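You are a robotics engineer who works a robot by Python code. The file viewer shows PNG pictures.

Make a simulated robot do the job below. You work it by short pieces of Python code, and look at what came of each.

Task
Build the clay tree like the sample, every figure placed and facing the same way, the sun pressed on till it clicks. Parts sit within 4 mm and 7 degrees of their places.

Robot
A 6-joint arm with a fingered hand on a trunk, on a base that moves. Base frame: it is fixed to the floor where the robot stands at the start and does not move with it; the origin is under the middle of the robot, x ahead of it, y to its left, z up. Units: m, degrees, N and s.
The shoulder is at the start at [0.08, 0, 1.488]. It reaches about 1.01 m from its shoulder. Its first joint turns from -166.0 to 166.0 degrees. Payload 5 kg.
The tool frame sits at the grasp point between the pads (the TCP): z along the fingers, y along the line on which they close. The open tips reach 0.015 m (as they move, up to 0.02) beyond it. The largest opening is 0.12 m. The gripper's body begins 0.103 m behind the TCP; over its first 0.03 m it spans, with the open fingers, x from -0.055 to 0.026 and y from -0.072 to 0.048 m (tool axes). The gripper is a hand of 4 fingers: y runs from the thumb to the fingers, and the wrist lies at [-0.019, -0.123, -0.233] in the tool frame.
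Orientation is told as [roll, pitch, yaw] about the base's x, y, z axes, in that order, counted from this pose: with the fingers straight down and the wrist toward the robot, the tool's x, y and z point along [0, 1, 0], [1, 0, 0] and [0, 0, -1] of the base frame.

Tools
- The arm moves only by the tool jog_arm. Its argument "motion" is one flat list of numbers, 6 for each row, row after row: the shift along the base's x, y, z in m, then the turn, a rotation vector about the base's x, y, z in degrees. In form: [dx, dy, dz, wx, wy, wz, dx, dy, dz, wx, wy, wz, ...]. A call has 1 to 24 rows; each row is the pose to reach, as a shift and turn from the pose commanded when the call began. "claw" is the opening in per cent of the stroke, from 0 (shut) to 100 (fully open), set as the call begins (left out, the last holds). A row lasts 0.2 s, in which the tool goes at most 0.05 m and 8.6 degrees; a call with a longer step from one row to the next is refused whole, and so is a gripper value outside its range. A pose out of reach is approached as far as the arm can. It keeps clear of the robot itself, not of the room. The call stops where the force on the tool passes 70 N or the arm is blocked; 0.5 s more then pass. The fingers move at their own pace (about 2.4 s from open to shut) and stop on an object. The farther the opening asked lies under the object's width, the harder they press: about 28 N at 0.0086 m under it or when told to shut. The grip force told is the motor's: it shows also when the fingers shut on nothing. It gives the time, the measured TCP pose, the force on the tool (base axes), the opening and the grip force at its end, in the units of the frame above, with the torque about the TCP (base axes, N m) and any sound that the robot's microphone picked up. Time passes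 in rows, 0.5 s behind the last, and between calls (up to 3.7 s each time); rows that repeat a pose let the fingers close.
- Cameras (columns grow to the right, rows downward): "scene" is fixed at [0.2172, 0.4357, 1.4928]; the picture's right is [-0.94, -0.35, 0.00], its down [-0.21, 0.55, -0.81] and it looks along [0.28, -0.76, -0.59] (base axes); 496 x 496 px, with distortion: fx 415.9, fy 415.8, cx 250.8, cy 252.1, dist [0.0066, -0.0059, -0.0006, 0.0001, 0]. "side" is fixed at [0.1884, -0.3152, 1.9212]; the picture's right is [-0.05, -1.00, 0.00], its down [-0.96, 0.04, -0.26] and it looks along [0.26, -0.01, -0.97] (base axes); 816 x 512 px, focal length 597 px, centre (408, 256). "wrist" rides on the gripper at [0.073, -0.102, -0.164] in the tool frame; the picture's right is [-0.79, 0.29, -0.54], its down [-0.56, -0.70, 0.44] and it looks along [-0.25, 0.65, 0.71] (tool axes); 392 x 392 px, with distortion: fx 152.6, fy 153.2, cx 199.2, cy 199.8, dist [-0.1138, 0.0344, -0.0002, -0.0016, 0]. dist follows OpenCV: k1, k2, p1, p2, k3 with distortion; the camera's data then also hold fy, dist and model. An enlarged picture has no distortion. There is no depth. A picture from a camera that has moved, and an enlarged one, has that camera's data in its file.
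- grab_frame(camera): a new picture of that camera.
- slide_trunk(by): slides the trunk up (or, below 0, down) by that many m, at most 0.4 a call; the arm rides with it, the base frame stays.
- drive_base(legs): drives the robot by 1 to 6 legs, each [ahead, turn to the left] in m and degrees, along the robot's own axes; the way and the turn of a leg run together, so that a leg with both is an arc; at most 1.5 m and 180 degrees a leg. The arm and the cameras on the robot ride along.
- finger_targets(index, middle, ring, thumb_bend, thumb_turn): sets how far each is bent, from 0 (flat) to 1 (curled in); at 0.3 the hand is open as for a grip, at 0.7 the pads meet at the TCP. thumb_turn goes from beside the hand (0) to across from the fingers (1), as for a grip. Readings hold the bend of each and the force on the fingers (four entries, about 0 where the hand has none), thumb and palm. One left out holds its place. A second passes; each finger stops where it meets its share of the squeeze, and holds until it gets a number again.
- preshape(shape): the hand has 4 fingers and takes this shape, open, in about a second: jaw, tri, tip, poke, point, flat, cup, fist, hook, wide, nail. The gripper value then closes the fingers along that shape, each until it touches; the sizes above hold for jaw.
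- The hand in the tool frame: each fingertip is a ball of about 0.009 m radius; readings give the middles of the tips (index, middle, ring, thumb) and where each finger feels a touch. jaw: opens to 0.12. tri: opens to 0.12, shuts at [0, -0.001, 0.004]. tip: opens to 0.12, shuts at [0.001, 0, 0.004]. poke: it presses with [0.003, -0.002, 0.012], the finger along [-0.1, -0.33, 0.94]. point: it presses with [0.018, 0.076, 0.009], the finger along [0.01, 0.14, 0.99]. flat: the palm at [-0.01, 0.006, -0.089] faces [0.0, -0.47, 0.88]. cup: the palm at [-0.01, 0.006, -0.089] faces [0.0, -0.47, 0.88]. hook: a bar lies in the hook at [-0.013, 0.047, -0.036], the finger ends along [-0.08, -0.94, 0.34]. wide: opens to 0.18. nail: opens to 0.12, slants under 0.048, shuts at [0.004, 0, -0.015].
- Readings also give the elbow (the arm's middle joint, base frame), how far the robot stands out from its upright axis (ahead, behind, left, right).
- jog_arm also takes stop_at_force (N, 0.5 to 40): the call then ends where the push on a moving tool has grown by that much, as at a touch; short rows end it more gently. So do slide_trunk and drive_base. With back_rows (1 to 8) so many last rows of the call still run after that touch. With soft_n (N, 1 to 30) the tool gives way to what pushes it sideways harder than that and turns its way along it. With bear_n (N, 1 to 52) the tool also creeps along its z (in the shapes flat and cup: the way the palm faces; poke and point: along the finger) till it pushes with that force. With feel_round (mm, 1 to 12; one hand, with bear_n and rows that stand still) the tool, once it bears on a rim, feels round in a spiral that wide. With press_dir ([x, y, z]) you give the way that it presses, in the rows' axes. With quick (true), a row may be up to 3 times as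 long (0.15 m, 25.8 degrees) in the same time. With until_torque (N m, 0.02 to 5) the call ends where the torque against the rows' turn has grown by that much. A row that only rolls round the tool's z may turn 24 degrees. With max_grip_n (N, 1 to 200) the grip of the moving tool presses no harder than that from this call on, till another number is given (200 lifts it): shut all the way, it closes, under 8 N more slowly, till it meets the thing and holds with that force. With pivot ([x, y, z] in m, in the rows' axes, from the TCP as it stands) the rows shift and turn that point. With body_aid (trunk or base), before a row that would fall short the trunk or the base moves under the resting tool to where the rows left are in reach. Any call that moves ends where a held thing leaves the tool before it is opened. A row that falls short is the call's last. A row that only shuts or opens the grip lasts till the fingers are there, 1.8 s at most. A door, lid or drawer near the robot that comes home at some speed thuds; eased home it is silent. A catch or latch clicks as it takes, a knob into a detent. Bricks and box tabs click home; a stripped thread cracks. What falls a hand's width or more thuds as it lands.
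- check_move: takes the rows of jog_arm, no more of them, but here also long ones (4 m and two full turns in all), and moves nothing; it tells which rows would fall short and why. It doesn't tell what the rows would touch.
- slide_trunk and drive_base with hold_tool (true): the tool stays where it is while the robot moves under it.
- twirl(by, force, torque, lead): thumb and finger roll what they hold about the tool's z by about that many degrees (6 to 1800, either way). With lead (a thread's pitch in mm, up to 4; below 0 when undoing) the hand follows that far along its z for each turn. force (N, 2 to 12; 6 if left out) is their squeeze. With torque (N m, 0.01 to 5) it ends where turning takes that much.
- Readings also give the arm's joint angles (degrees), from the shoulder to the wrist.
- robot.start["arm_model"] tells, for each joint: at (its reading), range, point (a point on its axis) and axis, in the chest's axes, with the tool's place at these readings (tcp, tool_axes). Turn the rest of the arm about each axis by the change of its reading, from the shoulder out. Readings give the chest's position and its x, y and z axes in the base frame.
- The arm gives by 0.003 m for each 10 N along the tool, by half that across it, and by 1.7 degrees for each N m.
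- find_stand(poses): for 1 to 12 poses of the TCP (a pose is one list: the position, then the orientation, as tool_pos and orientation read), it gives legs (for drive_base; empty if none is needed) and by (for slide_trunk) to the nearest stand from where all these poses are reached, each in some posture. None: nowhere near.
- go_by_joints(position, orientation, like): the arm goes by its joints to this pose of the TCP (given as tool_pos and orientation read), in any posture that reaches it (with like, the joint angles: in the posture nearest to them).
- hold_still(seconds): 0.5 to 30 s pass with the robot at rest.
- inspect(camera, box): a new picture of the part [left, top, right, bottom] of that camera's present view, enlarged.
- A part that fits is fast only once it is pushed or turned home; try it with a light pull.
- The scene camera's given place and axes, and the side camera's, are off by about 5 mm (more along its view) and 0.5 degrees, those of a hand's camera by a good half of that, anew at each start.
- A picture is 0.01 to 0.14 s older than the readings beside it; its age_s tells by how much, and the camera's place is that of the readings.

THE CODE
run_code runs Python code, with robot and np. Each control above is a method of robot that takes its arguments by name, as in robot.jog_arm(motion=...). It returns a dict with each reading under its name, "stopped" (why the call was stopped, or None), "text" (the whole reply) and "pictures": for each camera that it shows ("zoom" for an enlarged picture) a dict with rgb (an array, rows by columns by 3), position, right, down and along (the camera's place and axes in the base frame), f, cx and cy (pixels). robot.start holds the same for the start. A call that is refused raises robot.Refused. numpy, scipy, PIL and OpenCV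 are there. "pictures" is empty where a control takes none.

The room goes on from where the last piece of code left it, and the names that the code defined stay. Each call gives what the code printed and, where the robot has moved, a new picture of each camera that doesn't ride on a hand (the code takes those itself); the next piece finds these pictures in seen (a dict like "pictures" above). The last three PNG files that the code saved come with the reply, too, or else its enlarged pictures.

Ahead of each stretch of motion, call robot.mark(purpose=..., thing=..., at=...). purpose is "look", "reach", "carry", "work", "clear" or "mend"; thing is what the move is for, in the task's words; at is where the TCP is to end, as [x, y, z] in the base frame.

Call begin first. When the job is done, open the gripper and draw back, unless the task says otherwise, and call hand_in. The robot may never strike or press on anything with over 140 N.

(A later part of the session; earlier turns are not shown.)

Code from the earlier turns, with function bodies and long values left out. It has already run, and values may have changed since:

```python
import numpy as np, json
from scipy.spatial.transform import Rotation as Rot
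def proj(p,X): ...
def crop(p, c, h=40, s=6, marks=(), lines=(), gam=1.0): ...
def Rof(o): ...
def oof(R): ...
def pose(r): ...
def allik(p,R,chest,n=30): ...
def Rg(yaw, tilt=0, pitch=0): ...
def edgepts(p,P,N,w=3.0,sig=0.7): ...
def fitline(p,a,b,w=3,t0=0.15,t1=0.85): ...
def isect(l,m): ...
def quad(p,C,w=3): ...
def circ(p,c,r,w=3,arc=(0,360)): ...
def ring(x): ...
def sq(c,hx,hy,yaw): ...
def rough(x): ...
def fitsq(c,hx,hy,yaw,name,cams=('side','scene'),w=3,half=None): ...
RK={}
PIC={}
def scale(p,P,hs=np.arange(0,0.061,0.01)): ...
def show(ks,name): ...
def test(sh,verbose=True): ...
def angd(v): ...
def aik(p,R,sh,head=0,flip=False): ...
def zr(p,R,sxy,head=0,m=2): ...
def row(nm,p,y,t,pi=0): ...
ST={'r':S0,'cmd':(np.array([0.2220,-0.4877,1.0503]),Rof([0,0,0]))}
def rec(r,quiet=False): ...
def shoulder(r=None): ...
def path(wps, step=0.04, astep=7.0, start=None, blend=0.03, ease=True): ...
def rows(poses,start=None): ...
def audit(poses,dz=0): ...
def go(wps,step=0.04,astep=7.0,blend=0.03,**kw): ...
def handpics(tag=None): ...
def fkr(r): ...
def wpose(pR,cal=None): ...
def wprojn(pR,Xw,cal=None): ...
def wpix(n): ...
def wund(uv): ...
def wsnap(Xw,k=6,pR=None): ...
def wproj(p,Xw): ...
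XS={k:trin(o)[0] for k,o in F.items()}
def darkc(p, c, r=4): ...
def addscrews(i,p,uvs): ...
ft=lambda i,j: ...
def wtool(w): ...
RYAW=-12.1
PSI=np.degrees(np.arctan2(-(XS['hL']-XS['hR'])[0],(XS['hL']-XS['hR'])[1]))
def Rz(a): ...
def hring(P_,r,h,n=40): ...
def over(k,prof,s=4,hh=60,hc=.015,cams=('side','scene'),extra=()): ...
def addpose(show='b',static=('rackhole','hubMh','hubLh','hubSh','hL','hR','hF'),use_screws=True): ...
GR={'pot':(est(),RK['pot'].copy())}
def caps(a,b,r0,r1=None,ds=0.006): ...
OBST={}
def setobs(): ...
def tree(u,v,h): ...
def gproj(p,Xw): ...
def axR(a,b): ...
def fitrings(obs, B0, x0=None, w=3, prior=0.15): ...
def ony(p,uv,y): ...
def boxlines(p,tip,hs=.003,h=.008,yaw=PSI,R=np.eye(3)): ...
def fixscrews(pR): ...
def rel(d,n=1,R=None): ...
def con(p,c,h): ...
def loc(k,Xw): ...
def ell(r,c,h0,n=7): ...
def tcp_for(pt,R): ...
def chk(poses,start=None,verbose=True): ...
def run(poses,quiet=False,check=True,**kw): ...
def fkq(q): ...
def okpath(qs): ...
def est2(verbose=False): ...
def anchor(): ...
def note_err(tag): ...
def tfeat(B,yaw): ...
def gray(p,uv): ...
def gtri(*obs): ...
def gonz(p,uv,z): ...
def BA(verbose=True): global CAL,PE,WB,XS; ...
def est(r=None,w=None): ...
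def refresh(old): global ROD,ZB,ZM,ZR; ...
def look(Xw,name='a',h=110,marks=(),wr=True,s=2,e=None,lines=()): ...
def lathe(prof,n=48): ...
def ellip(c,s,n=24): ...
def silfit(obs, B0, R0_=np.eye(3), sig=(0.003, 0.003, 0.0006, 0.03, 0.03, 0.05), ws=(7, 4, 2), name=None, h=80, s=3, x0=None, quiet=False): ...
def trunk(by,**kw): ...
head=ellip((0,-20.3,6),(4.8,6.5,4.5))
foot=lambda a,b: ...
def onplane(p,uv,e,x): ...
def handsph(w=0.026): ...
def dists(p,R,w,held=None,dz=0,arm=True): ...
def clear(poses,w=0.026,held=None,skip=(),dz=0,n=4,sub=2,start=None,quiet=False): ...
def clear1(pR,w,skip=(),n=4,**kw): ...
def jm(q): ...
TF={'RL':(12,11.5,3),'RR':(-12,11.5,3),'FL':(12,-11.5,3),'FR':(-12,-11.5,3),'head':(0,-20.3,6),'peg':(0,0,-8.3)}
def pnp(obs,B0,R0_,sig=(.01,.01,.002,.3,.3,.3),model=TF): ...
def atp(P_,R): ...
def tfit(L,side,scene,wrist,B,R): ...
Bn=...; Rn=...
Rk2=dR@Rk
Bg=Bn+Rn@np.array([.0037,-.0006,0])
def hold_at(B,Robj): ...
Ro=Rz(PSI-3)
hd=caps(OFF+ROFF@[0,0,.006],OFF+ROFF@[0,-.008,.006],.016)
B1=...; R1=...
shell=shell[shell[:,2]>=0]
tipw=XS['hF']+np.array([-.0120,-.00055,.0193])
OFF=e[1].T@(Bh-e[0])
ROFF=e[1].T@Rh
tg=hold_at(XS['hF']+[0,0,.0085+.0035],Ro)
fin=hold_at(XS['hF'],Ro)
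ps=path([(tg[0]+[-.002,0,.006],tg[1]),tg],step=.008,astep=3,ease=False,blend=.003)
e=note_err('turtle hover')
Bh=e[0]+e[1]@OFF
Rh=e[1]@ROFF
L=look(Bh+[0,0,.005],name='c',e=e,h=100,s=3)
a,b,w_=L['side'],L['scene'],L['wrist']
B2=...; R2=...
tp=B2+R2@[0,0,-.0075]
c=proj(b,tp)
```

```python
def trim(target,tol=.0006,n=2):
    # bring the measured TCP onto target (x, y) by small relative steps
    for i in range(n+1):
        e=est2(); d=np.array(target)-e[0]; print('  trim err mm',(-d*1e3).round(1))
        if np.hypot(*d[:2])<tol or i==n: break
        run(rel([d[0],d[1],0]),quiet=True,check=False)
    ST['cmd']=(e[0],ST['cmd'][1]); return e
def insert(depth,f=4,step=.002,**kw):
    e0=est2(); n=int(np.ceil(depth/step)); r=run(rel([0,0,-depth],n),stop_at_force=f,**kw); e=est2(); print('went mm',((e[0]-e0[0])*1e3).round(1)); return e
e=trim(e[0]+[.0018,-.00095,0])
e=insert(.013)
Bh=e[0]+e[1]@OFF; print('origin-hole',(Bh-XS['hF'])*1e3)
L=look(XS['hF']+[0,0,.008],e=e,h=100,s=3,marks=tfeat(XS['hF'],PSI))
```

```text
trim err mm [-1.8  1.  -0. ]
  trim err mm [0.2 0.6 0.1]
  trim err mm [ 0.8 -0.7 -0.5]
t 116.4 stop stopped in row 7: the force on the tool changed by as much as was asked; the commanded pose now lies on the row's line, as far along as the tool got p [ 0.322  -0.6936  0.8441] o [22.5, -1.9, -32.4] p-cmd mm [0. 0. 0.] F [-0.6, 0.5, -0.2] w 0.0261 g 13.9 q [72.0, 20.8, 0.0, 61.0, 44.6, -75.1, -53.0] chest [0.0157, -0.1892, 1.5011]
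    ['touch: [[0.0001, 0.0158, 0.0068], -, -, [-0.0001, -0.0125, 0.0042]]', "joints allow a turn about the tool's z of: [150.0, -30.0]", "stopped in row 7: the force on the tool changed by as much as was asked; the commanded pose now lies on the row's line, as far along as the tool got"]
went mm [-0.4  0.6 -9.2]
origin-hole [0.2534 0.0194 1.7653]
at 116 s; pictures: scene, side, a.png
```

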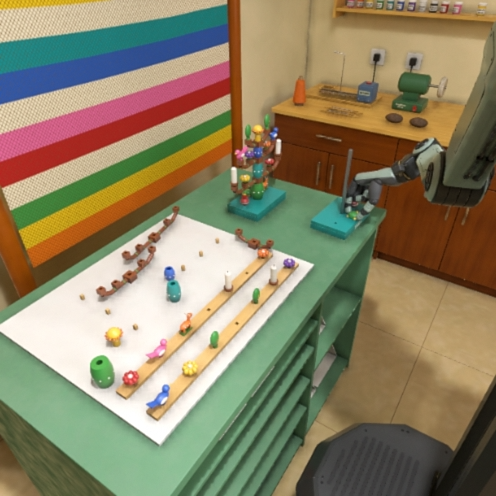

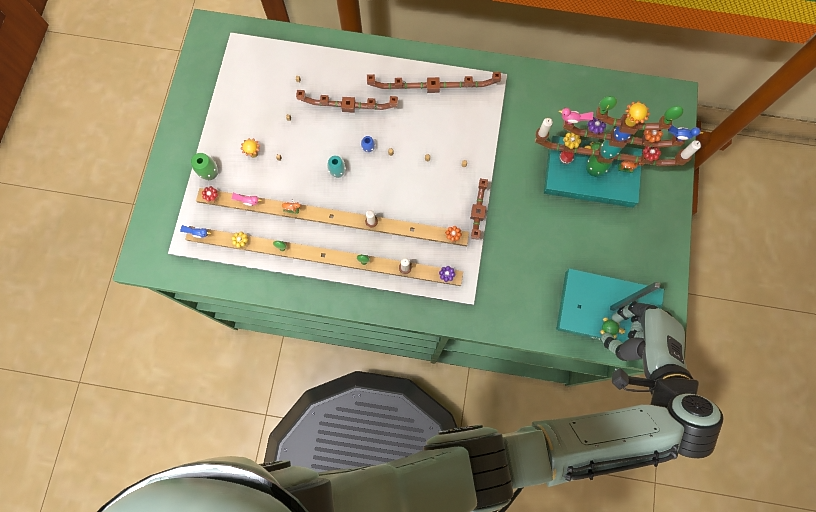

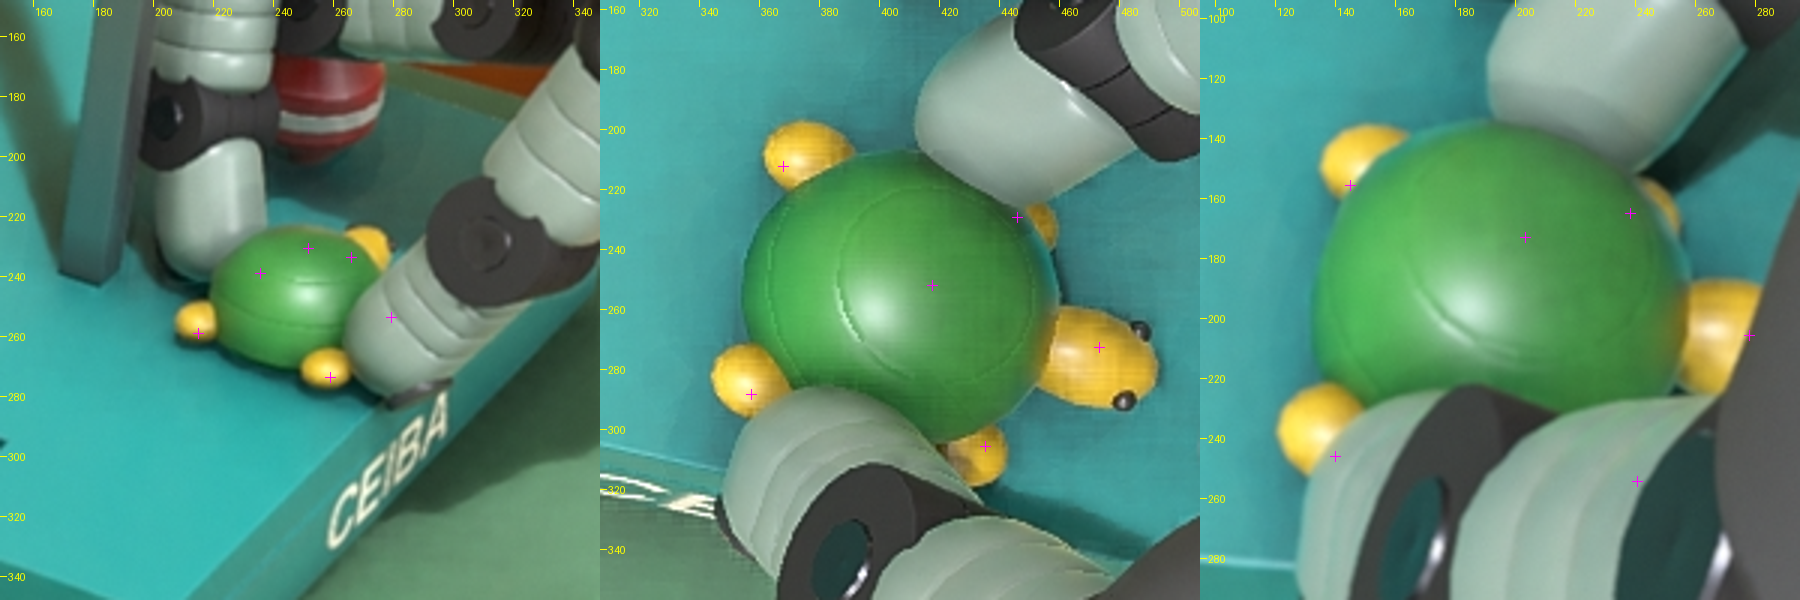

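```python
ST['cmd']=(e[0],Rof(ST['r']['orientation'])); c,Rc=ST['cmd']
c2=XS['hF']+Rz(3)@(c-XS['hF']); R2_=Rz(3)@Rc
run([(c2,R2_)],quiet=True)
robot.mark(purpose='clear',thing='turtle',at=(c2-R2_[:,2]*.04).tolist())
ps=[(c2,R2_)]*2+path([(c2-R2_[:,2]*.012,R2_),(c2-R2_[:,2]*.038+Rz(PSI)@[-.004,0,0],R2_)],step=.01,ease=False,start=(c2,R2_),blend=0); clear(ps,.035,skip=('base',))
run(ps,claw=31); e=note_err('turtle left')
L=look(XS['hF']+[0,0,.008],name='c',e=e,h=100,s=3); a,b=L['side'],L['scene']
B2,R2=silfit([(a,shell,[(150,220),(240,280),(70,110)]),(a,foot(1,1),[(130,330)]),(a,foot(-1,1),[(90,280)]),(b,shell,[(-130,-70),(100,135)]),(b,foot(1,1),[(60,280)]),(b,foot(-1,1),[(20,160)])],XS['hF'],Rz(PSI),sig=(.002,.002,.002,.02,.02,.1),ws=(5,3,2),name='b')
OBST['turtleP']=np.r_[caps(XS['hF']+[0,0,.005],XS['hF']+[0,0,.006],.015),caps(tree(-.02,-.038,.006),tree(-.022,-.038,.006),.006)]
a,b=PIC['deer']['side'],PIC['deer']['scene']
for nm,u,v in(('eye',(444.5,259),(288.5,189.5)),('antler',(410.5,249.5),(273.5,188.5)),('dot rear',(374.5,269.5),(252,264)),('dot mid',(395.5,273.5),(265.5,252.5)),('dot front',(417.5,276.5),(277.5,240)),('plate rear near',(363.5,286),(243,315)),('plate front near',(452.5,298),(295.5,265))):
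    print(nm,loc('deer',gtri((a,u),(b,v))[0]))
body=ellip((0,1,20),(7,15,7.5))
_=silfit([(a,body,[(60,300)]),(b,body,[(150,280),(20,70)])],RK['deer'],Rz(RYAW),sig=(.002,.002,.002,.001,.001,.05),name='a',h=70,s=4)
```

```text
clearance [('index-rod', 1, 0), ('itip-rod', 1, 0), ('curl-potP', 4, 0), ('palm-rod', 19, 0)]
t 119.4 stop None p [ 0.3107 -0.704   0.8795] o [22.5, -1.9, -29.4] p-cmd mm [ 0.7  0.3 -0.3] F [0.8, -0.7, -0.4] w 0.0381 g 0.0 q [73.3, 22.6, 0.0, 64.2, 44.0, -81.6, -52.6] chest [0.0159, -0.1895, 1.5011]
    ["joints allow a turn about the tool's z of: [160.0, -30.0]"]
screw shift mm [ 0.45 -0.29  0.18]
turtle left est-cmd mm [ 0.8  1.  -0.9] deg [0.   0.04 0.03]
shift mm [ 0.01 -0.   -0.01] rot [ 0.6 -1.  -2. ] res [0.1, 0.0, 0.2, 0.2, 0.5, 1.9]
eye [ -4.9 -17.1  36.9]
antler [-6.5 -8.2 45.7]
dot rear [-7.5  8.  22.4]
dot mid [-7.8  1.  22.3]
dot front [-7.5 -6.1 22.2]
plate rear near [-7.6 15.6  3.1]
plate front near [ -6.9 -13.8   2.3]
shift mm [-0.13 -0.53 -0.55] rot [ 0.   0.  -2.1] res [-0.5, -0.4]
at 119 s; pictures: scene, side, c.png, b.png, a.png
```

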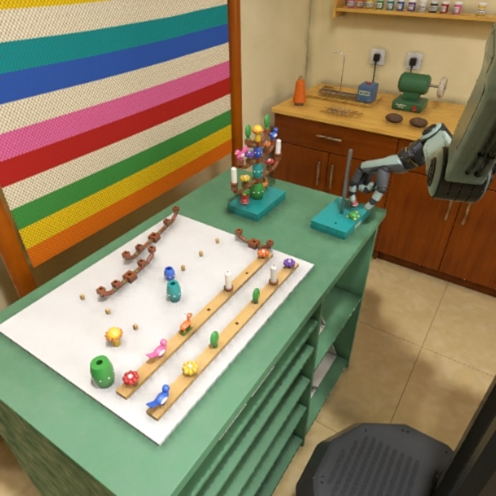

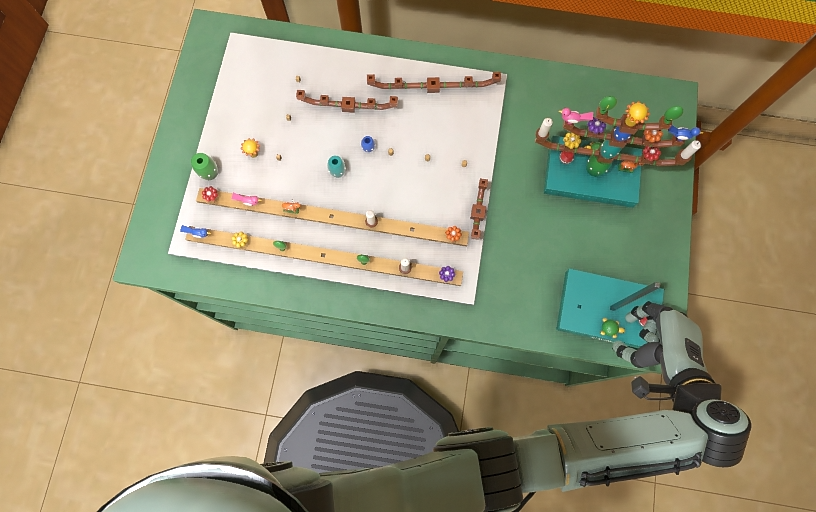

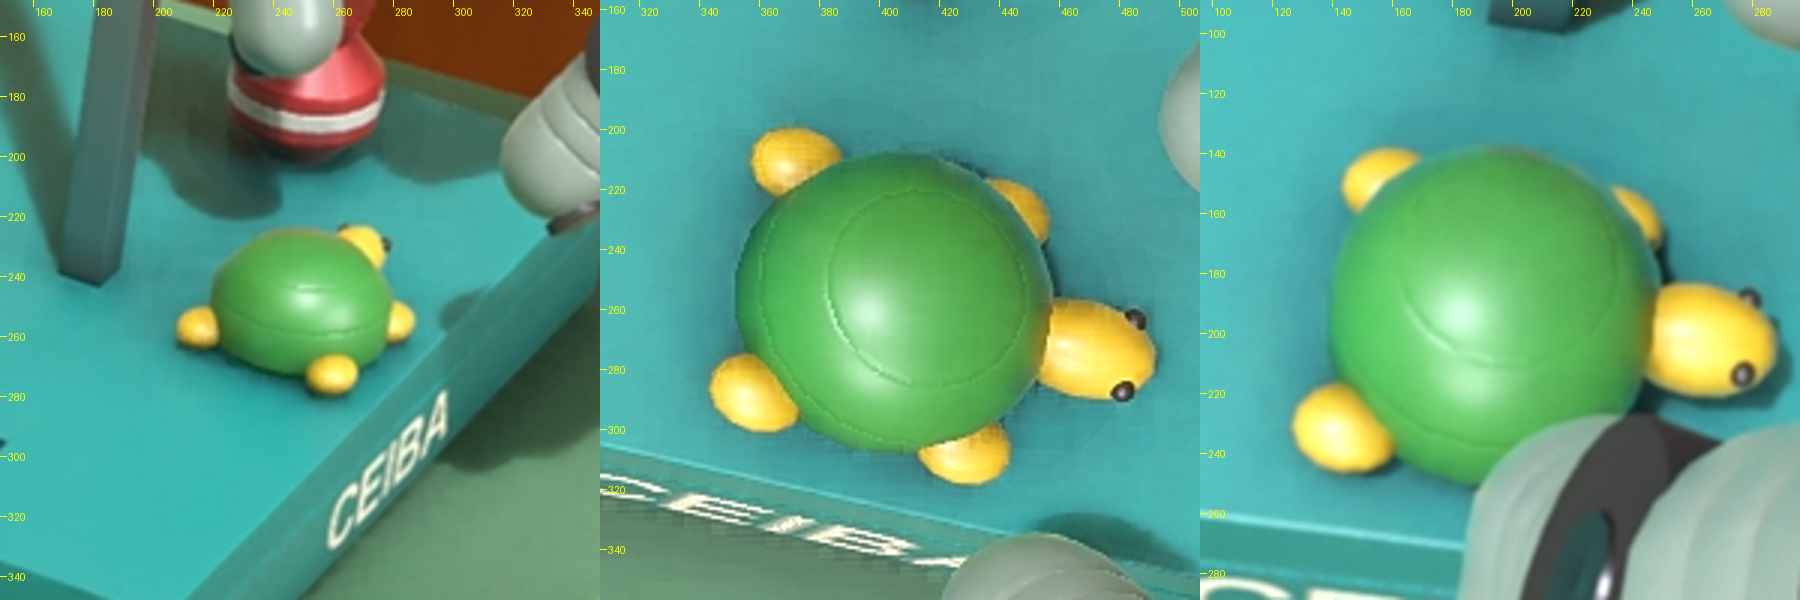

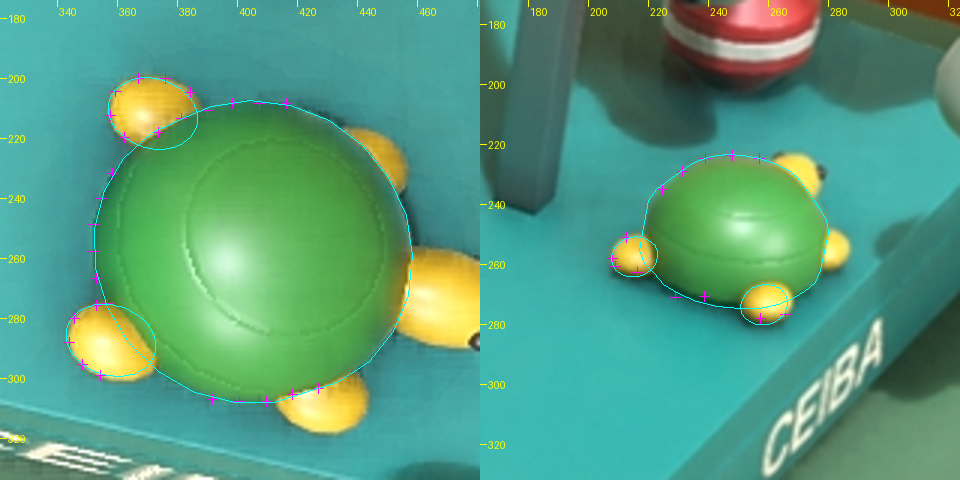

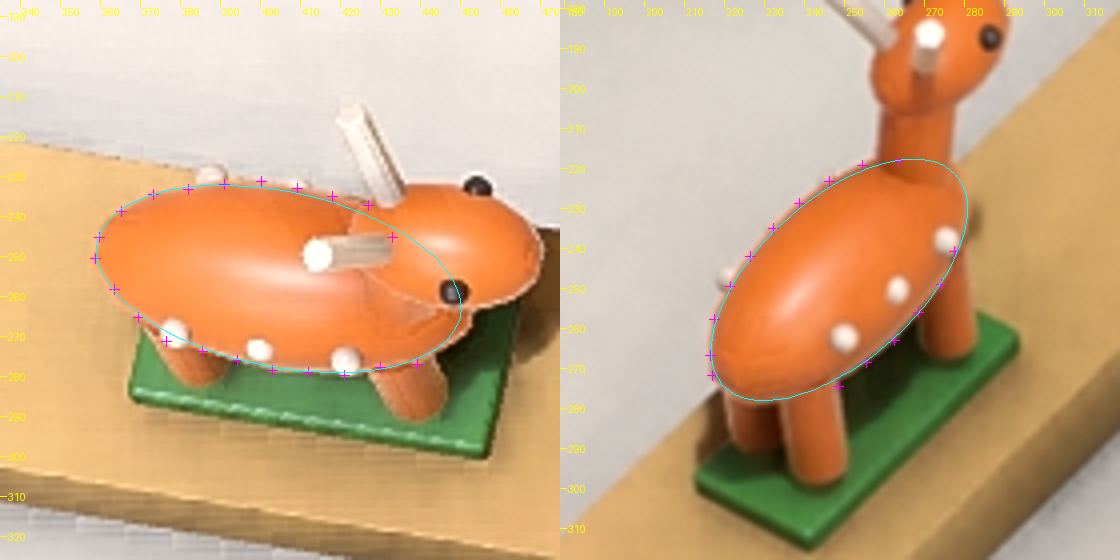

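```python
def audit(poses,dz=0,show=False):
    sh,h=shoulder(); sh=sh+[0,0,dz]; qs=[aik(p,R,sh,h) for p,R in poses]
    if any(q is None for q in qs): print('OUT OF REACH at',[i for i,q in enumerate(qs) if q is None]); return False
    qs=np.array(qs); ms=[jm(q) for q in qs]; m=min(ms)
    print('rows',len(poses),'margin %.1f at %d'%(m,int(np.argmin(ms))),'qmin',qs.min(0).round(),'qmax',qs.max(0).round(),'maxstep',np.abs(np.diff(qs,axis=0)).max().round() if len(qs)>1 else 0)
    if show: print(qs.round())
    return m>0
TIPC=np.array([0.0004,-0.0008,0.0043])
ST['cmd']=(e[0],ST['cmd'][1])
for t in(-15,-22,-30):
    R=Rg(RYAW+180,t,0); g=tcp_for(RK['deer']+[0,0,.020],R); print(t,[round(jm(aik(g+[0,0,z],R,*shoulder())),1) for z in(0,.012,.025,.04)])
Rk=Rg(RYAW+180,-22,0); g=tcp_for(RK['deer']+Rz(RYAW)@[0,.0005,.020],Rk)
ps=path([(tree(.0,-.095,.07),Rg(-22,15)),(np.array([.385,-.54,.915]),Rg(10,5)),(np.array([.48,-.35,.925]),Rg(70,-5)),(np.array([.56,-.18,.91]),Rg(130,-18,-6)),(g+[0,-.012,.045],Rg(160,-24,-3)),(g+[0,-.006,.022],Rk)],step=.047,astep=8.4,blend=.02)
audit(ps,show=True); clear(ps,.038); clear1((g,Rk),.038,skip=('deer',)); print(chk(ps+[(g,Rk)]))
```

```text
-15 [np.float64(2.3), np.float64(3.7), np.float64(2.6), np.float64(-0.5)]
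-22 [np.float64(-2.7), np.float64(-1.1), np.float64(0.5), np.float64(-0.3)]
-30 [np.float64(-6.8), np.float64(-7.3), np.float64(-5.3), np.float64(-3.3)]
rows 26 margin -0.4 at 25 qmin [ -11.    6.   44.   27. -115. -172.] qmax [ 74.  35.  99.  42. -85. -54.] maxstep 11.0
[[  74.   20.   70.   42.  -85.  -54.]
 [  74.   17.   80.   39.  -91.  -58.]
 [  70.   14.   85.   39.  -93.  -61.]
 [  65.   11.   89.   39.  -95.  -63.]
 [  60.    9.   93.   38.  -96.  -66.]
 [  54.    8.   96.   37.  -97.  -68.]
 [  51.    7.   97.   38.  -99.  -73.]
 [  48.    7.   98.   39. -101.  -77.]
 [  44.    6.   98.   39. -103.  -81.]
 [  40.    6.   99.   40. -104.  -85.]
 [  36.    6.   99.   40. -106.  -89.]
 [  31.    7.   99.   40. -107.  -92.]
 [  27.    8.   98.   39. -109.  -96.]
 [  23.    8.   97.   39. -110. -101.]
 [  19.    9.   96.   39. -110. -106.]
 [  16.   10.   95.   39. -111. -111.]
 [  12.   11.   93.   39. -111. -116.]
 [   8.   12.   91.   38. -112. -121.]
 [   4.   14.   89.   37. -112. -126.]
 [   1.   15.   86.   36. -112. -132.]
 [  -2.   18.   82.   35. -113. -138.]
 [  -4.   20.   76.   35. -114. -145.]
 [  -6.   23.   70.   34. -114. -152.]
 [  -8.   27.   63.   33. -115. -160.]
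 [ -10.   32.   52.   30. -114. -168.]
 [ -11.   35.   44.   27. -112. -172.]]
clearance [('itip-deer', 4, 25), ('ttip-deer', 6, 25), ('palm-rod', 8, 3), ('curl-rod', 8, 3)]
clearance [('itip-rack1', 15, 0), ('ttip-rack1', 16, 0), ('itip-mat', 21, 0), ('ttip-mat', 21, 0)]
CHECK 0 would fall short: row 24 (row 24: joint 5 at its end (1 is at the shoulder); short by 0.003 m and 69.0 degrees; another posture of the arm reaches the last pose; with body_aid the robot looks for a place from which the rows are in reach)
fingertips at the last pose, as now bent (base frame): [[0.555, -0.108, 0.883], [0.577, -0.133, 0.945], [0.586, -0.119, 0.964], [0.607, -0.131, 0.887]]
CHECK 24 would fall short: row 1, 2, 3 (row 1: joint 5 at its end (1 is at the shoulder); short by 0.247 m and 64.0 degrees; another posture of the arm reaches the last pose; with body_aid the robot looks for a place from which the rows are in reach)
fingertips at the last pose, as now bent (base frame): [[0.554, -0.096, 0.838], [0.584, -0.115, 0.899], [0.591, -0.099, 0.916], [0.61, -0.108, 0.839]]
False
at 119 s; pictures: scene, side
```

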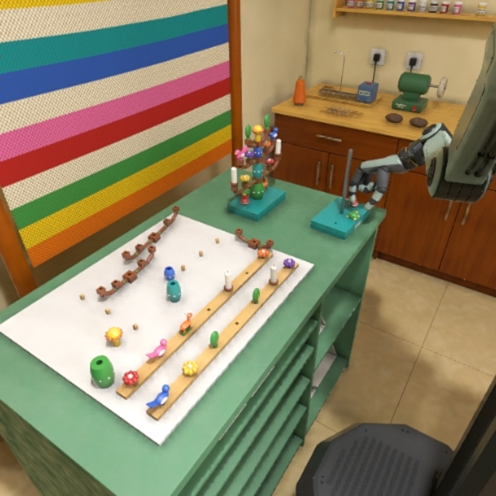

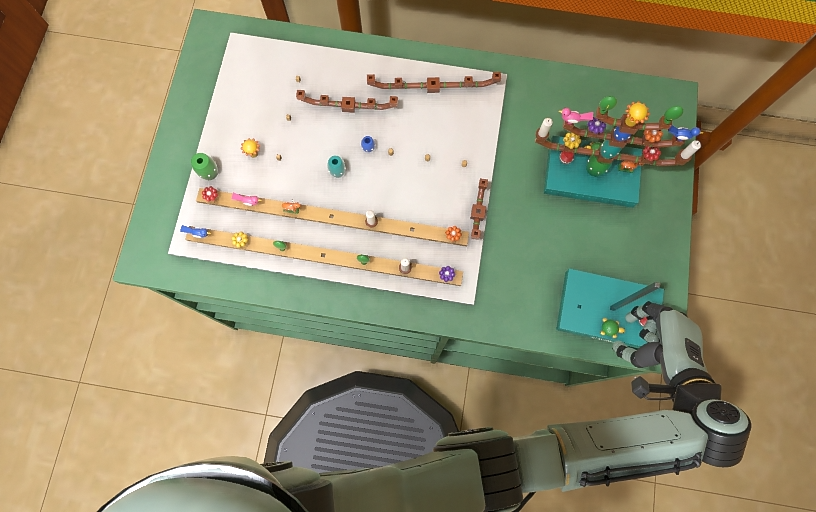

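```python
sh,h=shoulder(); out=[]
for t in(-10,-14,-18):
  for pi in(0,-4,-8):
    for dy in(0,-4):
      for dz in(0,.015,.03,.045):
        R=Rg(RYAW+180+dy,t,pi); g=tcp_for(RK['deer']+[0,0,.020],R)
        out.append((round(min(jm(aik(g+[0,0,z],R,sh+[0,0,dz],h)) for z in(0,.02,.04)),1),t,pi,dy,dz))
for o in sorted(out,reverse=True)[:40]: print(o,end='; ')
R=Rg(PSI,-14,-4); clear1((tcp_for(XS['hL']+[0,0,.02],R),R),.036)
```

```text
(np.float64(8.7), -10, -8, -4, 0.045); (np.float64(6.7), -14, -8, -4, 0.045); (np.float64(6.6), -10, -4, -4, 0.045); (np.float64(6.1), -14, -8, -4, 0.03); (np.float64(6.0), -10, -8, 0, 0.045); (np.float64(5.9), -10, -8, -4, 0.03); (np.float64(5.7), -14, -4, -4, 0.03); (np.float64(5.6), -10, -4, -4, 0.03); (np.float64(5.3), -18, -8, -4, 0.03); (np.float64(5.2), -10, -8, 0, 0.03); (np.float64(5.1), -10, -4, 0, 0.03); (np.float64(4.5), -14, -8, 0, 0.03); (np.float64(4.0), -18, -8, -4, 0.015); (np.float64(3.9), -14, -4, -4, 0.045); (np.float64(3.8), -18, -8, -4, 0.045); (np.float64(3.5), -14, -8, -4, 0.015); (np.float64(3.2), -10, -8, -4, 0.015); (np.float64(3.2), -14, -8, 0, 0.045); (np.float64(3.1), -10, 0, -4, 0.015); (np.float64(3.1), -18, -4, -4, 0.015); (np.float64(3.1), -18, -8, 0, 0.015); (np.float64(3.0), -18, -4, -4, 0.03); (np.float64(2.9), -14, 0, -4, 0.015); (np.float64(2.8), -10, 0, 0, 0.015); (np.float64(2.8), -10, -4, 0, 0.045); (np.float64(2.8), -14, -4, -4, 0.015); (np.float64(2.7), -10, -4, -4, 0.015); (np.float64(2.7), -14, -8, 0, 0.015); (np.float64(2.5), -10, -8, 0, 0.015); (np.float64(2.3), -14, -4, 0, 0.03); (np.float64(2.2), -14, -4, 0, 0.015); (np.float64(2.1), -10, -4, 0, 0.015); (np.float64(1.9), -18, 0, -4, 0.015); (np.float64(1.7), -18, -8, 0, 0.03); (np.float64(1.5), -18, -8, -4, 0); (np.float64(1.2), -18, -4, 0,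 0.015); (np.float64(1.0), -14, -8, -4, 0); (np.float64(1.0), -18, -4, -4, 0.045); (np.float64(0.8), -14, 0, 0, 0.015); (np.float64(0.6), -10, -8, -4, 0); clearance [('itip-base', 8, 0), ('ttip-base', 13, 0), ('curl-rod', 21, 0), ('palm-rod', 26, 0)]
at 119 s; pictures: none, as the robot has not moved
```

```python
Rk=Rg(RYAW+178,-12,-3); g=tcp_for(RK['deer']+Rz(RYAW)@[0,.0005,.020],Rk)
st=(ST['cmd'][0]+[0,0,.028],ST['cmd'][1])
ps=path([(tree(-.005,-.10,.085),Rg(-26,18)),(tree(.06,-.10,.095),Rg(-15,10)),(np.array([.395,-.52,.925]),Rg(15,3)),(np.array([.48,-.35,.925]),Rg(70,-5)),(np.array([.56,-.18,.91]),Rg(128,-12,-6)),(g+[0,-.006,.05],Rg(160,-13,-5)),(g+[0,0,.028],Rk)],step=.047,astep=8.4,blend=.02,start=st)
assert audit(ps,dz=.028); assert clear(ps,.038,dz=.028,start=st)>.004
robot.mark(purpose='reach',thing='deer',at=g.tolist())
trunk(.028)
run(ps,claw=32); e=note_err('deer hover'); addpose(static=('rackhole','hubSh','hL'))
DE=(e[0]-ST['cmd'][0])
L=look(RK['deer']+[0,0,.025],e=e,h=100,s=3,marks=[RK['deer']+Rz(RYAW)@np.array(v)*1e-3 for v in((0,0,27.5),(7.5,15,3),(-7.5,15,3),(7.5,-14,3),(6.5,-8.5,46),(-6.5,-8.5,46))])
```

```text
rows 26 margin 3.5 at 23 qmin [ -16.    5.   43.   21. -111. -164.] qmax [ 76.  35.  96.  42. -85. -54.] maxstep 10.0
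clearance [('itip-deer', 6, 25), ('ttip-deer', 7, 25), ('index-rod', 21, 0), ('itip-rod', 22, 0)]
t 120.4 stop None p [ 0.3097 -0.7044  0.9061] o [22.5, -1.8, -29.3] p-cmd mm [-1.1 -1.1 -0.8] F [0.9, 0.3, 0.6] w 0.0381 g 0.0 q [73.3, 22.7, 0.0, 63.8, 44.1, -81.5, -52.8] chest [0.0164, -0.1919, 1.5296]
CHECK 0 would fall short: row 24 (row 24: joint 5, 6 at its end (1 is at the shoulder); short by 0.003 m and 42.0 degrees; another posture of the arm reaches the last pose; with body_aid the robot looks for a place from which the rows are in reach)
fingertips at the last pose, as now bent (base frame): [[0.554, -0.108, 0.889], [0.577, -0.121, 0.953], [0.588, -0.106, 0.967], [0.604, -0.133, 0.895]]
CHECK 24 would fall short: row 1, 2 (row 1: joint 5 at its end (1 is at the shoulder); short by 0.21 m and 55.0 degrees; another posture of the arm reaches the last pose; with body_aid the robot looks for a place from which the rows are in reach)
fingertips at the last pose, as now bent (base frame): [[0.555, -0.094, 0.865], [0.584, -0.102, 0.929], [0.591, -0.085, 0.942], [0.61, -0.109, 0.869]]
Traceback (most recent call last):
  File "code82", line 8, in <module>
    run(ps,claw=32); e=note_err('deer hover'); addpose(static=('rackhole','hubSh','hL'))
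    ~~~^^^^^^^^^^^^
  File "code39", line 11, in run
    if check and not chk(poses): raise Exception('rows fall short')
                                 ^^^^^^^^^^^^^^^^^^^^^^^^^^^^^^^^^^
Exception: rows fall short
at 120 s; pictures: scene, side
```

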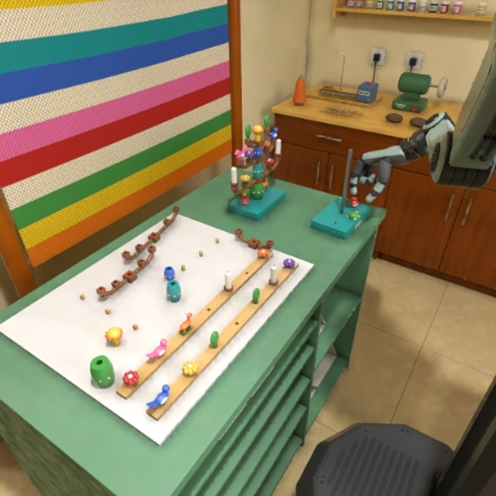

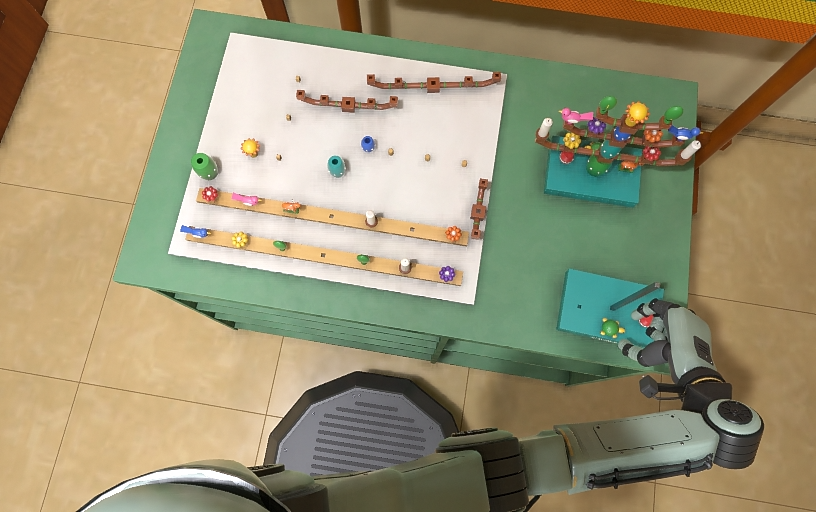

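```python
def rows(poses,start=None):
    c,Rc=start or ST['cmd']; out=[]; prev=np.zeros(3)
    for p,R in poses:
        v=np.degrees(Rot.from_matrix(R@Rc.T).as_rotvec()); n=np.linalg.norm(v)
        if n>90:
            v2=v*(1-360/n)
            if np.linalg.norm(v2-prev)<np.linalg.norm(v-prev): v=v2
        prev=v; out+=[float(x) for x in np.r_[p-c,v]]
    return out
def chk(poses,start=None,verbose=True):
    ii=np.unique(np.round(np.linspace(0,len(poses)-1,min(24,len(poses)))).astype(int))
    t=robot.check_move(motion=rows([poses[i] for i in ii]))['text']; ok=t.startswith('every row is in reach')
    if not ok and verbose: print('CHECK',t)
    return ok
def chunks(poses):
    tot=max(np.linalg.norm(np.array(rows(poses)).reshape(-1,6)[:,3:],axis=1))
    k=max(int(np.ceil(len(poses)/24)),2 if tot>174 else 1); n=int(np.ceil(len(poses)/k))
    return [poses[i:i+n] for i in range(0,len(poses),n)]
def run(poses,quiet=False,check=True,**kw):
    if check and not chk(poses): raise Exception('rows fall short')
    r=None; cs=chunks(poses)
    for j,ch in enumerate(cs):
        r=robot.jog_arm(motion=rows(ch),**kw)
        short='out of reach' in r['text']
        ST['cmd']=ch[-1] if not (r['stopped'] or short) else pose(r)
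        rec(r,(quiet or j<len(cs)-1) and not(short or r['stopped']))
        if short: raise Exception('fell short')
        if r['stopped']:
            if 'left the tool' in r['stopped'] or not any(k in kw for k in('stop_at_force','bear_n')): raise Exception('stopped: '+r['stopped'])
            break
    return r
run(ps,claw=32); e=note_err('deer hover'); addpose(static=('rackhole','hubSh','hL'))
L=look(RK['deer']+[0,0,.025],e=e,h=100,s=3,marks=[RK['deer']+Rz(RYAW)@np.array(v)*1e-3 for v in((0,0,27.5),(7.5,15,3),(-7.5,15,3),(7.5,-14,3),(6.5,-8.5,46),(-6.5,-8.5,46))])
```

```text
t 126.7 stop None p [ 0.5813 -0.1034  0.8699] o [-11.8, 2.7, 165.6] p-cmd mm [-1.1 -1.6 -1.6] F [0.2, 0.4, 0.2] w 0.038 g 0.1 q [-15.9, 35.3, 0.0, 42.1, 20.8, -106.9, -164.2] chest [0.0161, -0.1902, 1.5286]
    ["joints allow a turn about the tool's z of: [330.0, -10.0]"]
no screws
deer hover est-cmd mm [ 0.  -0.3 -1.6] deg [-0.15  0.28  0.25]
screws [np.False_, np.True_, np.True_, np.False_] [-0.55  3.3 ]
rackhole False [-1.8  2.9]
at 127 s; pictures: scene, side, b.png, a.png
```

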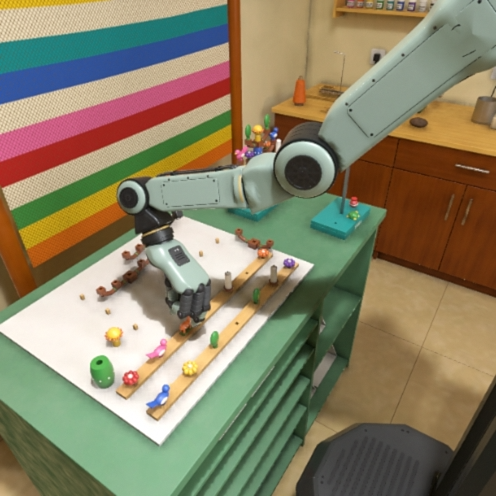

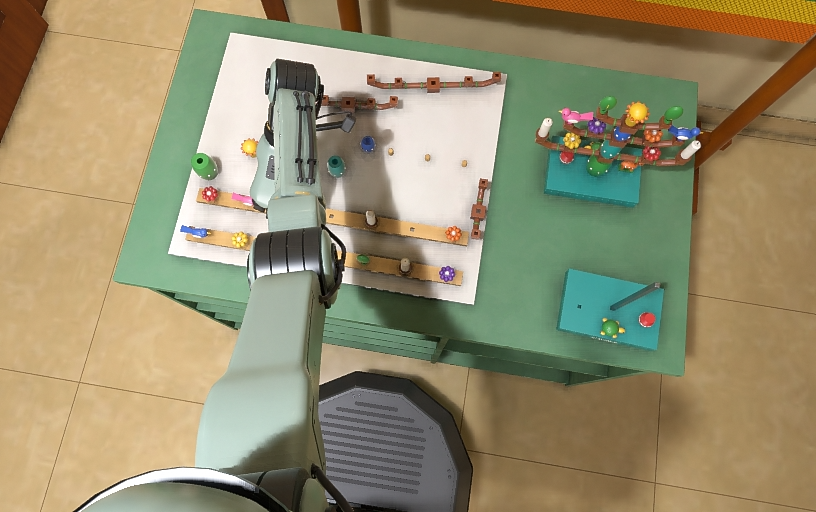

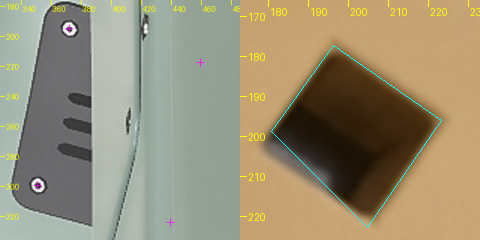

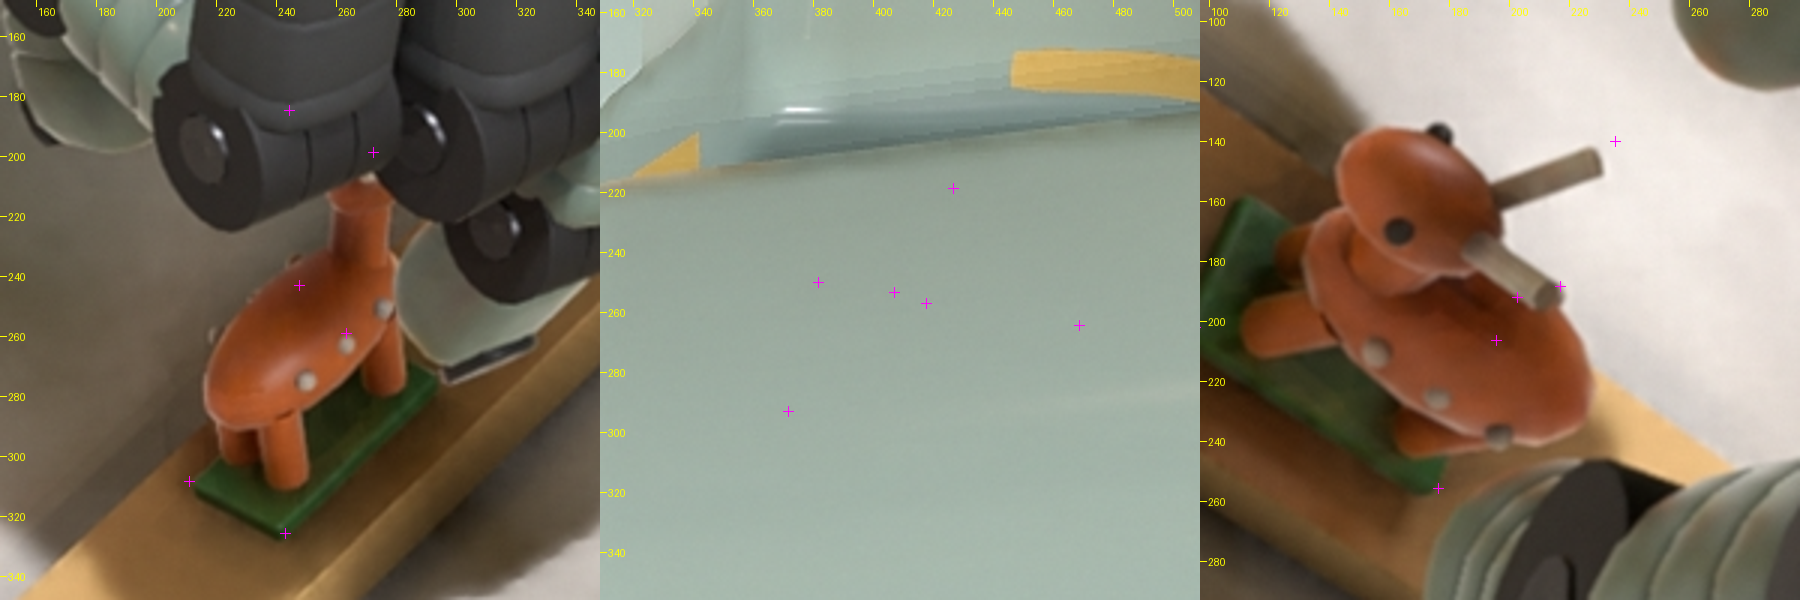

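```python
def descend(g,R,e,via=.012,step=.012,f=None):
    c=ST['cmd'][0]; ST['cmd']=(c+0.6*(e[0]-c),R)
    ps=path([(g+[0,0,via],R),(g,R)],step=step,ease=False,blend=0)
    run(ps,quiet=True,**({'stop_at_force':f} if f else {})); return note_err('at grasp')
def close(g,e,n=5,grip=14,tol=.0009):
    d=g-e[0]; ps=[]
    if np.linalg.norm(d)>tol: ps=rel(d*0.9)
    ps=(ps or [ST['cmd']])*n
    r=run(ps,claw=0,max_grip_n=grip,check=False); print(r['fingertips'][0],r['fingertips'][3],r['finger forces']); e=est2(); ST['cmd']=(e[0],ST['cmd'][1]); return e
e=descend(g,Rk,e)
T=e[0]+np.array(ST['r']['fingertips'])@e[1].T; print([loc('deer',t) for t in T[[0,3]]])
assert np.linalg.norm(e[0]-g)<.003
DF={'dL1':(7.5,7,22.2),'dL2':(7.6,0,22.2),'dL3':(7.5,-7,22.2),'dR1':(-7.5,7,22.2),'dR2':(-7.6,0,22.2),'dR3':(-7.5,-7,22.2),'eL':(4.5,-17.5,37.5),'eR':(-4.5,-17.5,37.5),'aL':(6.3,-9.3,45.3),'aR':(-6.3,-9.3,45.3),'p1':(6.8,14.5,2.7),'p2':(-6.8,14.5,2.7),'p3':(6.8,-14.5,2.7),'p4':(-6.8,-14.5,2.7)}
def feats(M,B,R): return [B+R@np.array(v)*1e-3 for v in M.values()]
e=close(g,e); GR['deer']=(e,RK['deer'].copy())
L=look(RK['deer']+[0,0,.025],e=e,h=100,s=3,marks=feats(DF,RK['deer'],Rz(RYAW)))
```

```text
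no screws
at grasp est-cmd mm [-0.9  0.4  1. ] deg [-0.16  0.24  0.03]
[array([-29.8,   2.1,  19.2]), array([27.2, -0.2, 22.5])]
t 129.1 stop None p [ 0.5821 -0.1023  0.8437] o [-11.8, 2.7, 165.3] p-cmd mm [-1.1 -0.1  1.1] F [0.0, 0.3, -0.8] w 0.0124 g 14.3 q [-15.9, 38.7, 0.0, 30.9, 20.2, -99.4, -166.8] chest [0.0157, -0.1902, 1.5285]
    ['mean force: [0.1, -0.03, 0.28]', 'touch: [[0.0019, 0.0075, 0.0051], -, -, [0.0007, -0.008, 0.0055]]', "joints allow a turn about the tool's z of: [330.0, 0.0]"]
[0.0013, 0.0145, 0.005] [0.0001, -0.0159, 0.0041] [3.5, 0.0, 0.0, 0.0, 3.8, 0.1]
at 129 s; pictures: scene, side, a.png
```

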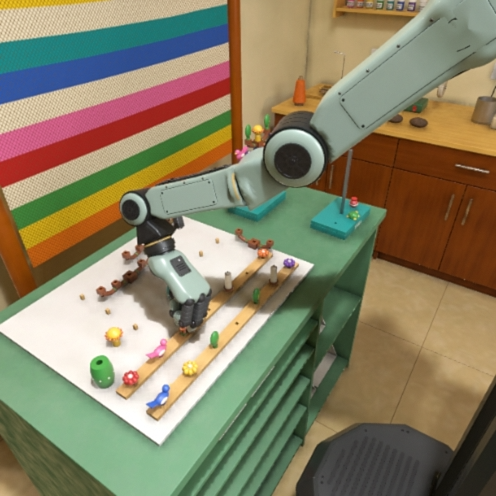

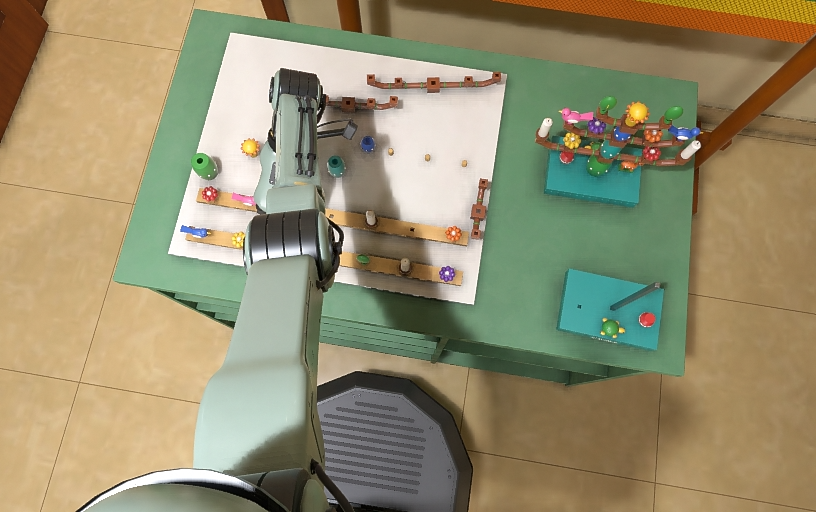

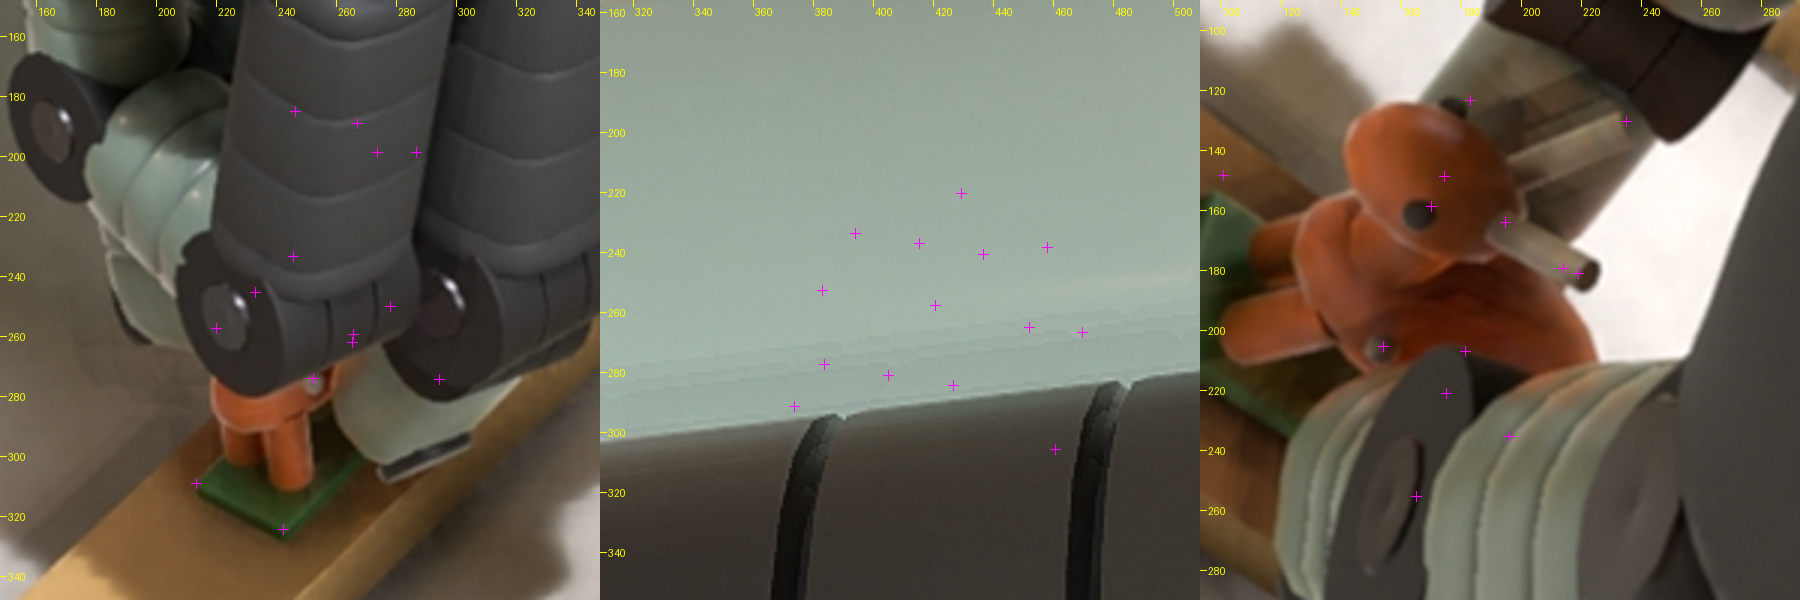

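```python
def inhand(e,B,R):
    global OFF,ROFF
    OFF=e[1].T@(B-e[0]); ROFF=e[1].T@R
def heldcaps(r,h): return caps(OFF+ROFF@[0,0,-.005],OFF+ROFF@[0,0,h-r],.004,r,ds=.004)
def lift(h=.014,n=3):
    r=run(rel([0,0,h],n),quiet=True); print('grip',r['grasp_force'],r['gripper_width'],r['finger forces']); assert r['grasp_force']>10 and r['gripper_width']>.003
inhand(e,RK['deer']+Rz(RYAW)@[-.0003,0,0],Rz(RYAW-1)); del OBST['deer']
Ro=Rz(PSI+180); tg=hold_at(XS['hL']+[0,0,.0145],Ro); print(oof(tg[1])); c=e[0]
st=(c+[0,0,.014],Rk)
ps=path([(c+[0,-.004,.045],Rg(160,-13,-5)),(np.array([.565,-.18,.925]),Rg(128,-12,-6)),(np.array([.495,-.36,.935]),Rg(70,-10,-3)),(np.array([.41,-.55,.925]),Rg(10,-12,-3)),(tg[0]+[0.004,.012,.03],tg[1]),tg],step=.045,astep=8.4,blend=.02,start=st)
assert audit(ps); assert clear(ps,.014,held=heldcaps(.015,.045),start=st)>.003
robot.mark(purpose='carry',thing='deer',at=hold_at(XS['hL'],Ro)[0].tolist())
lift(); run(ps); e=note_err('deer over hole')
Bh=e[0]+e[1]@OFF; Rh=e[1]@ROFF; print('tip',(Bh+Rh@[0,0,-.0085]-XS['hL'])*1e3)
L=look(Bh+[0,0,.015],e=e,h=100,s=3,marks=feats(DF,Bh,Rh)+[Bh+Rh@[0,0,-.0085],XS['hL']])
```

```text
[-11.7813   2.7777 -16.7628]
rows 24 margin 3.0 at 3 qmin [ -15.    1.   49.   19. -112. -160.] qmax [ 54.  32. 102.  36. -63. -55.] maxstep 11.0
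clearance [('held-base', 5, 23), ('held-rack1', 14, 0), ('curl-rod', 17, 23), ('held-candleA', 20, 7)]
grip 13.7 0.0115 [13.0, 0.0, 0.1, 0.0, 13.0, 0.0]
t 135.9 stop None p [ 0.3664 -0.6405  0.869 ] o [-11.4, 2.8, -16.6] p-cmd mm [-0.7  0.5 -0. ] F [-0.1, 0.5, -0.5] w 0.0105 g 14.1 q [54.1, 4.8, 0.0, 88.3, 20.9, -63.5, -57.3] chest [0.0158, -0.1907, 1.5286]
    ['touch: [[0.0033, 0.0074, 0.0051], -, -, [0.0008, -0.0064, 0.0053]]', "joints allow a turn about the tool's z of: [190.0, -140.0]"]
screw shift mm [ 0.19 -0.32  0.15]
deer over hole est-cmd mm [-0.1 -0.   0.5] deg [ 0.34 -0.1   0.17]
tip [-0.0163  0.1492  6.5247]
at 136 s; pictures: scene, side, a.png
```

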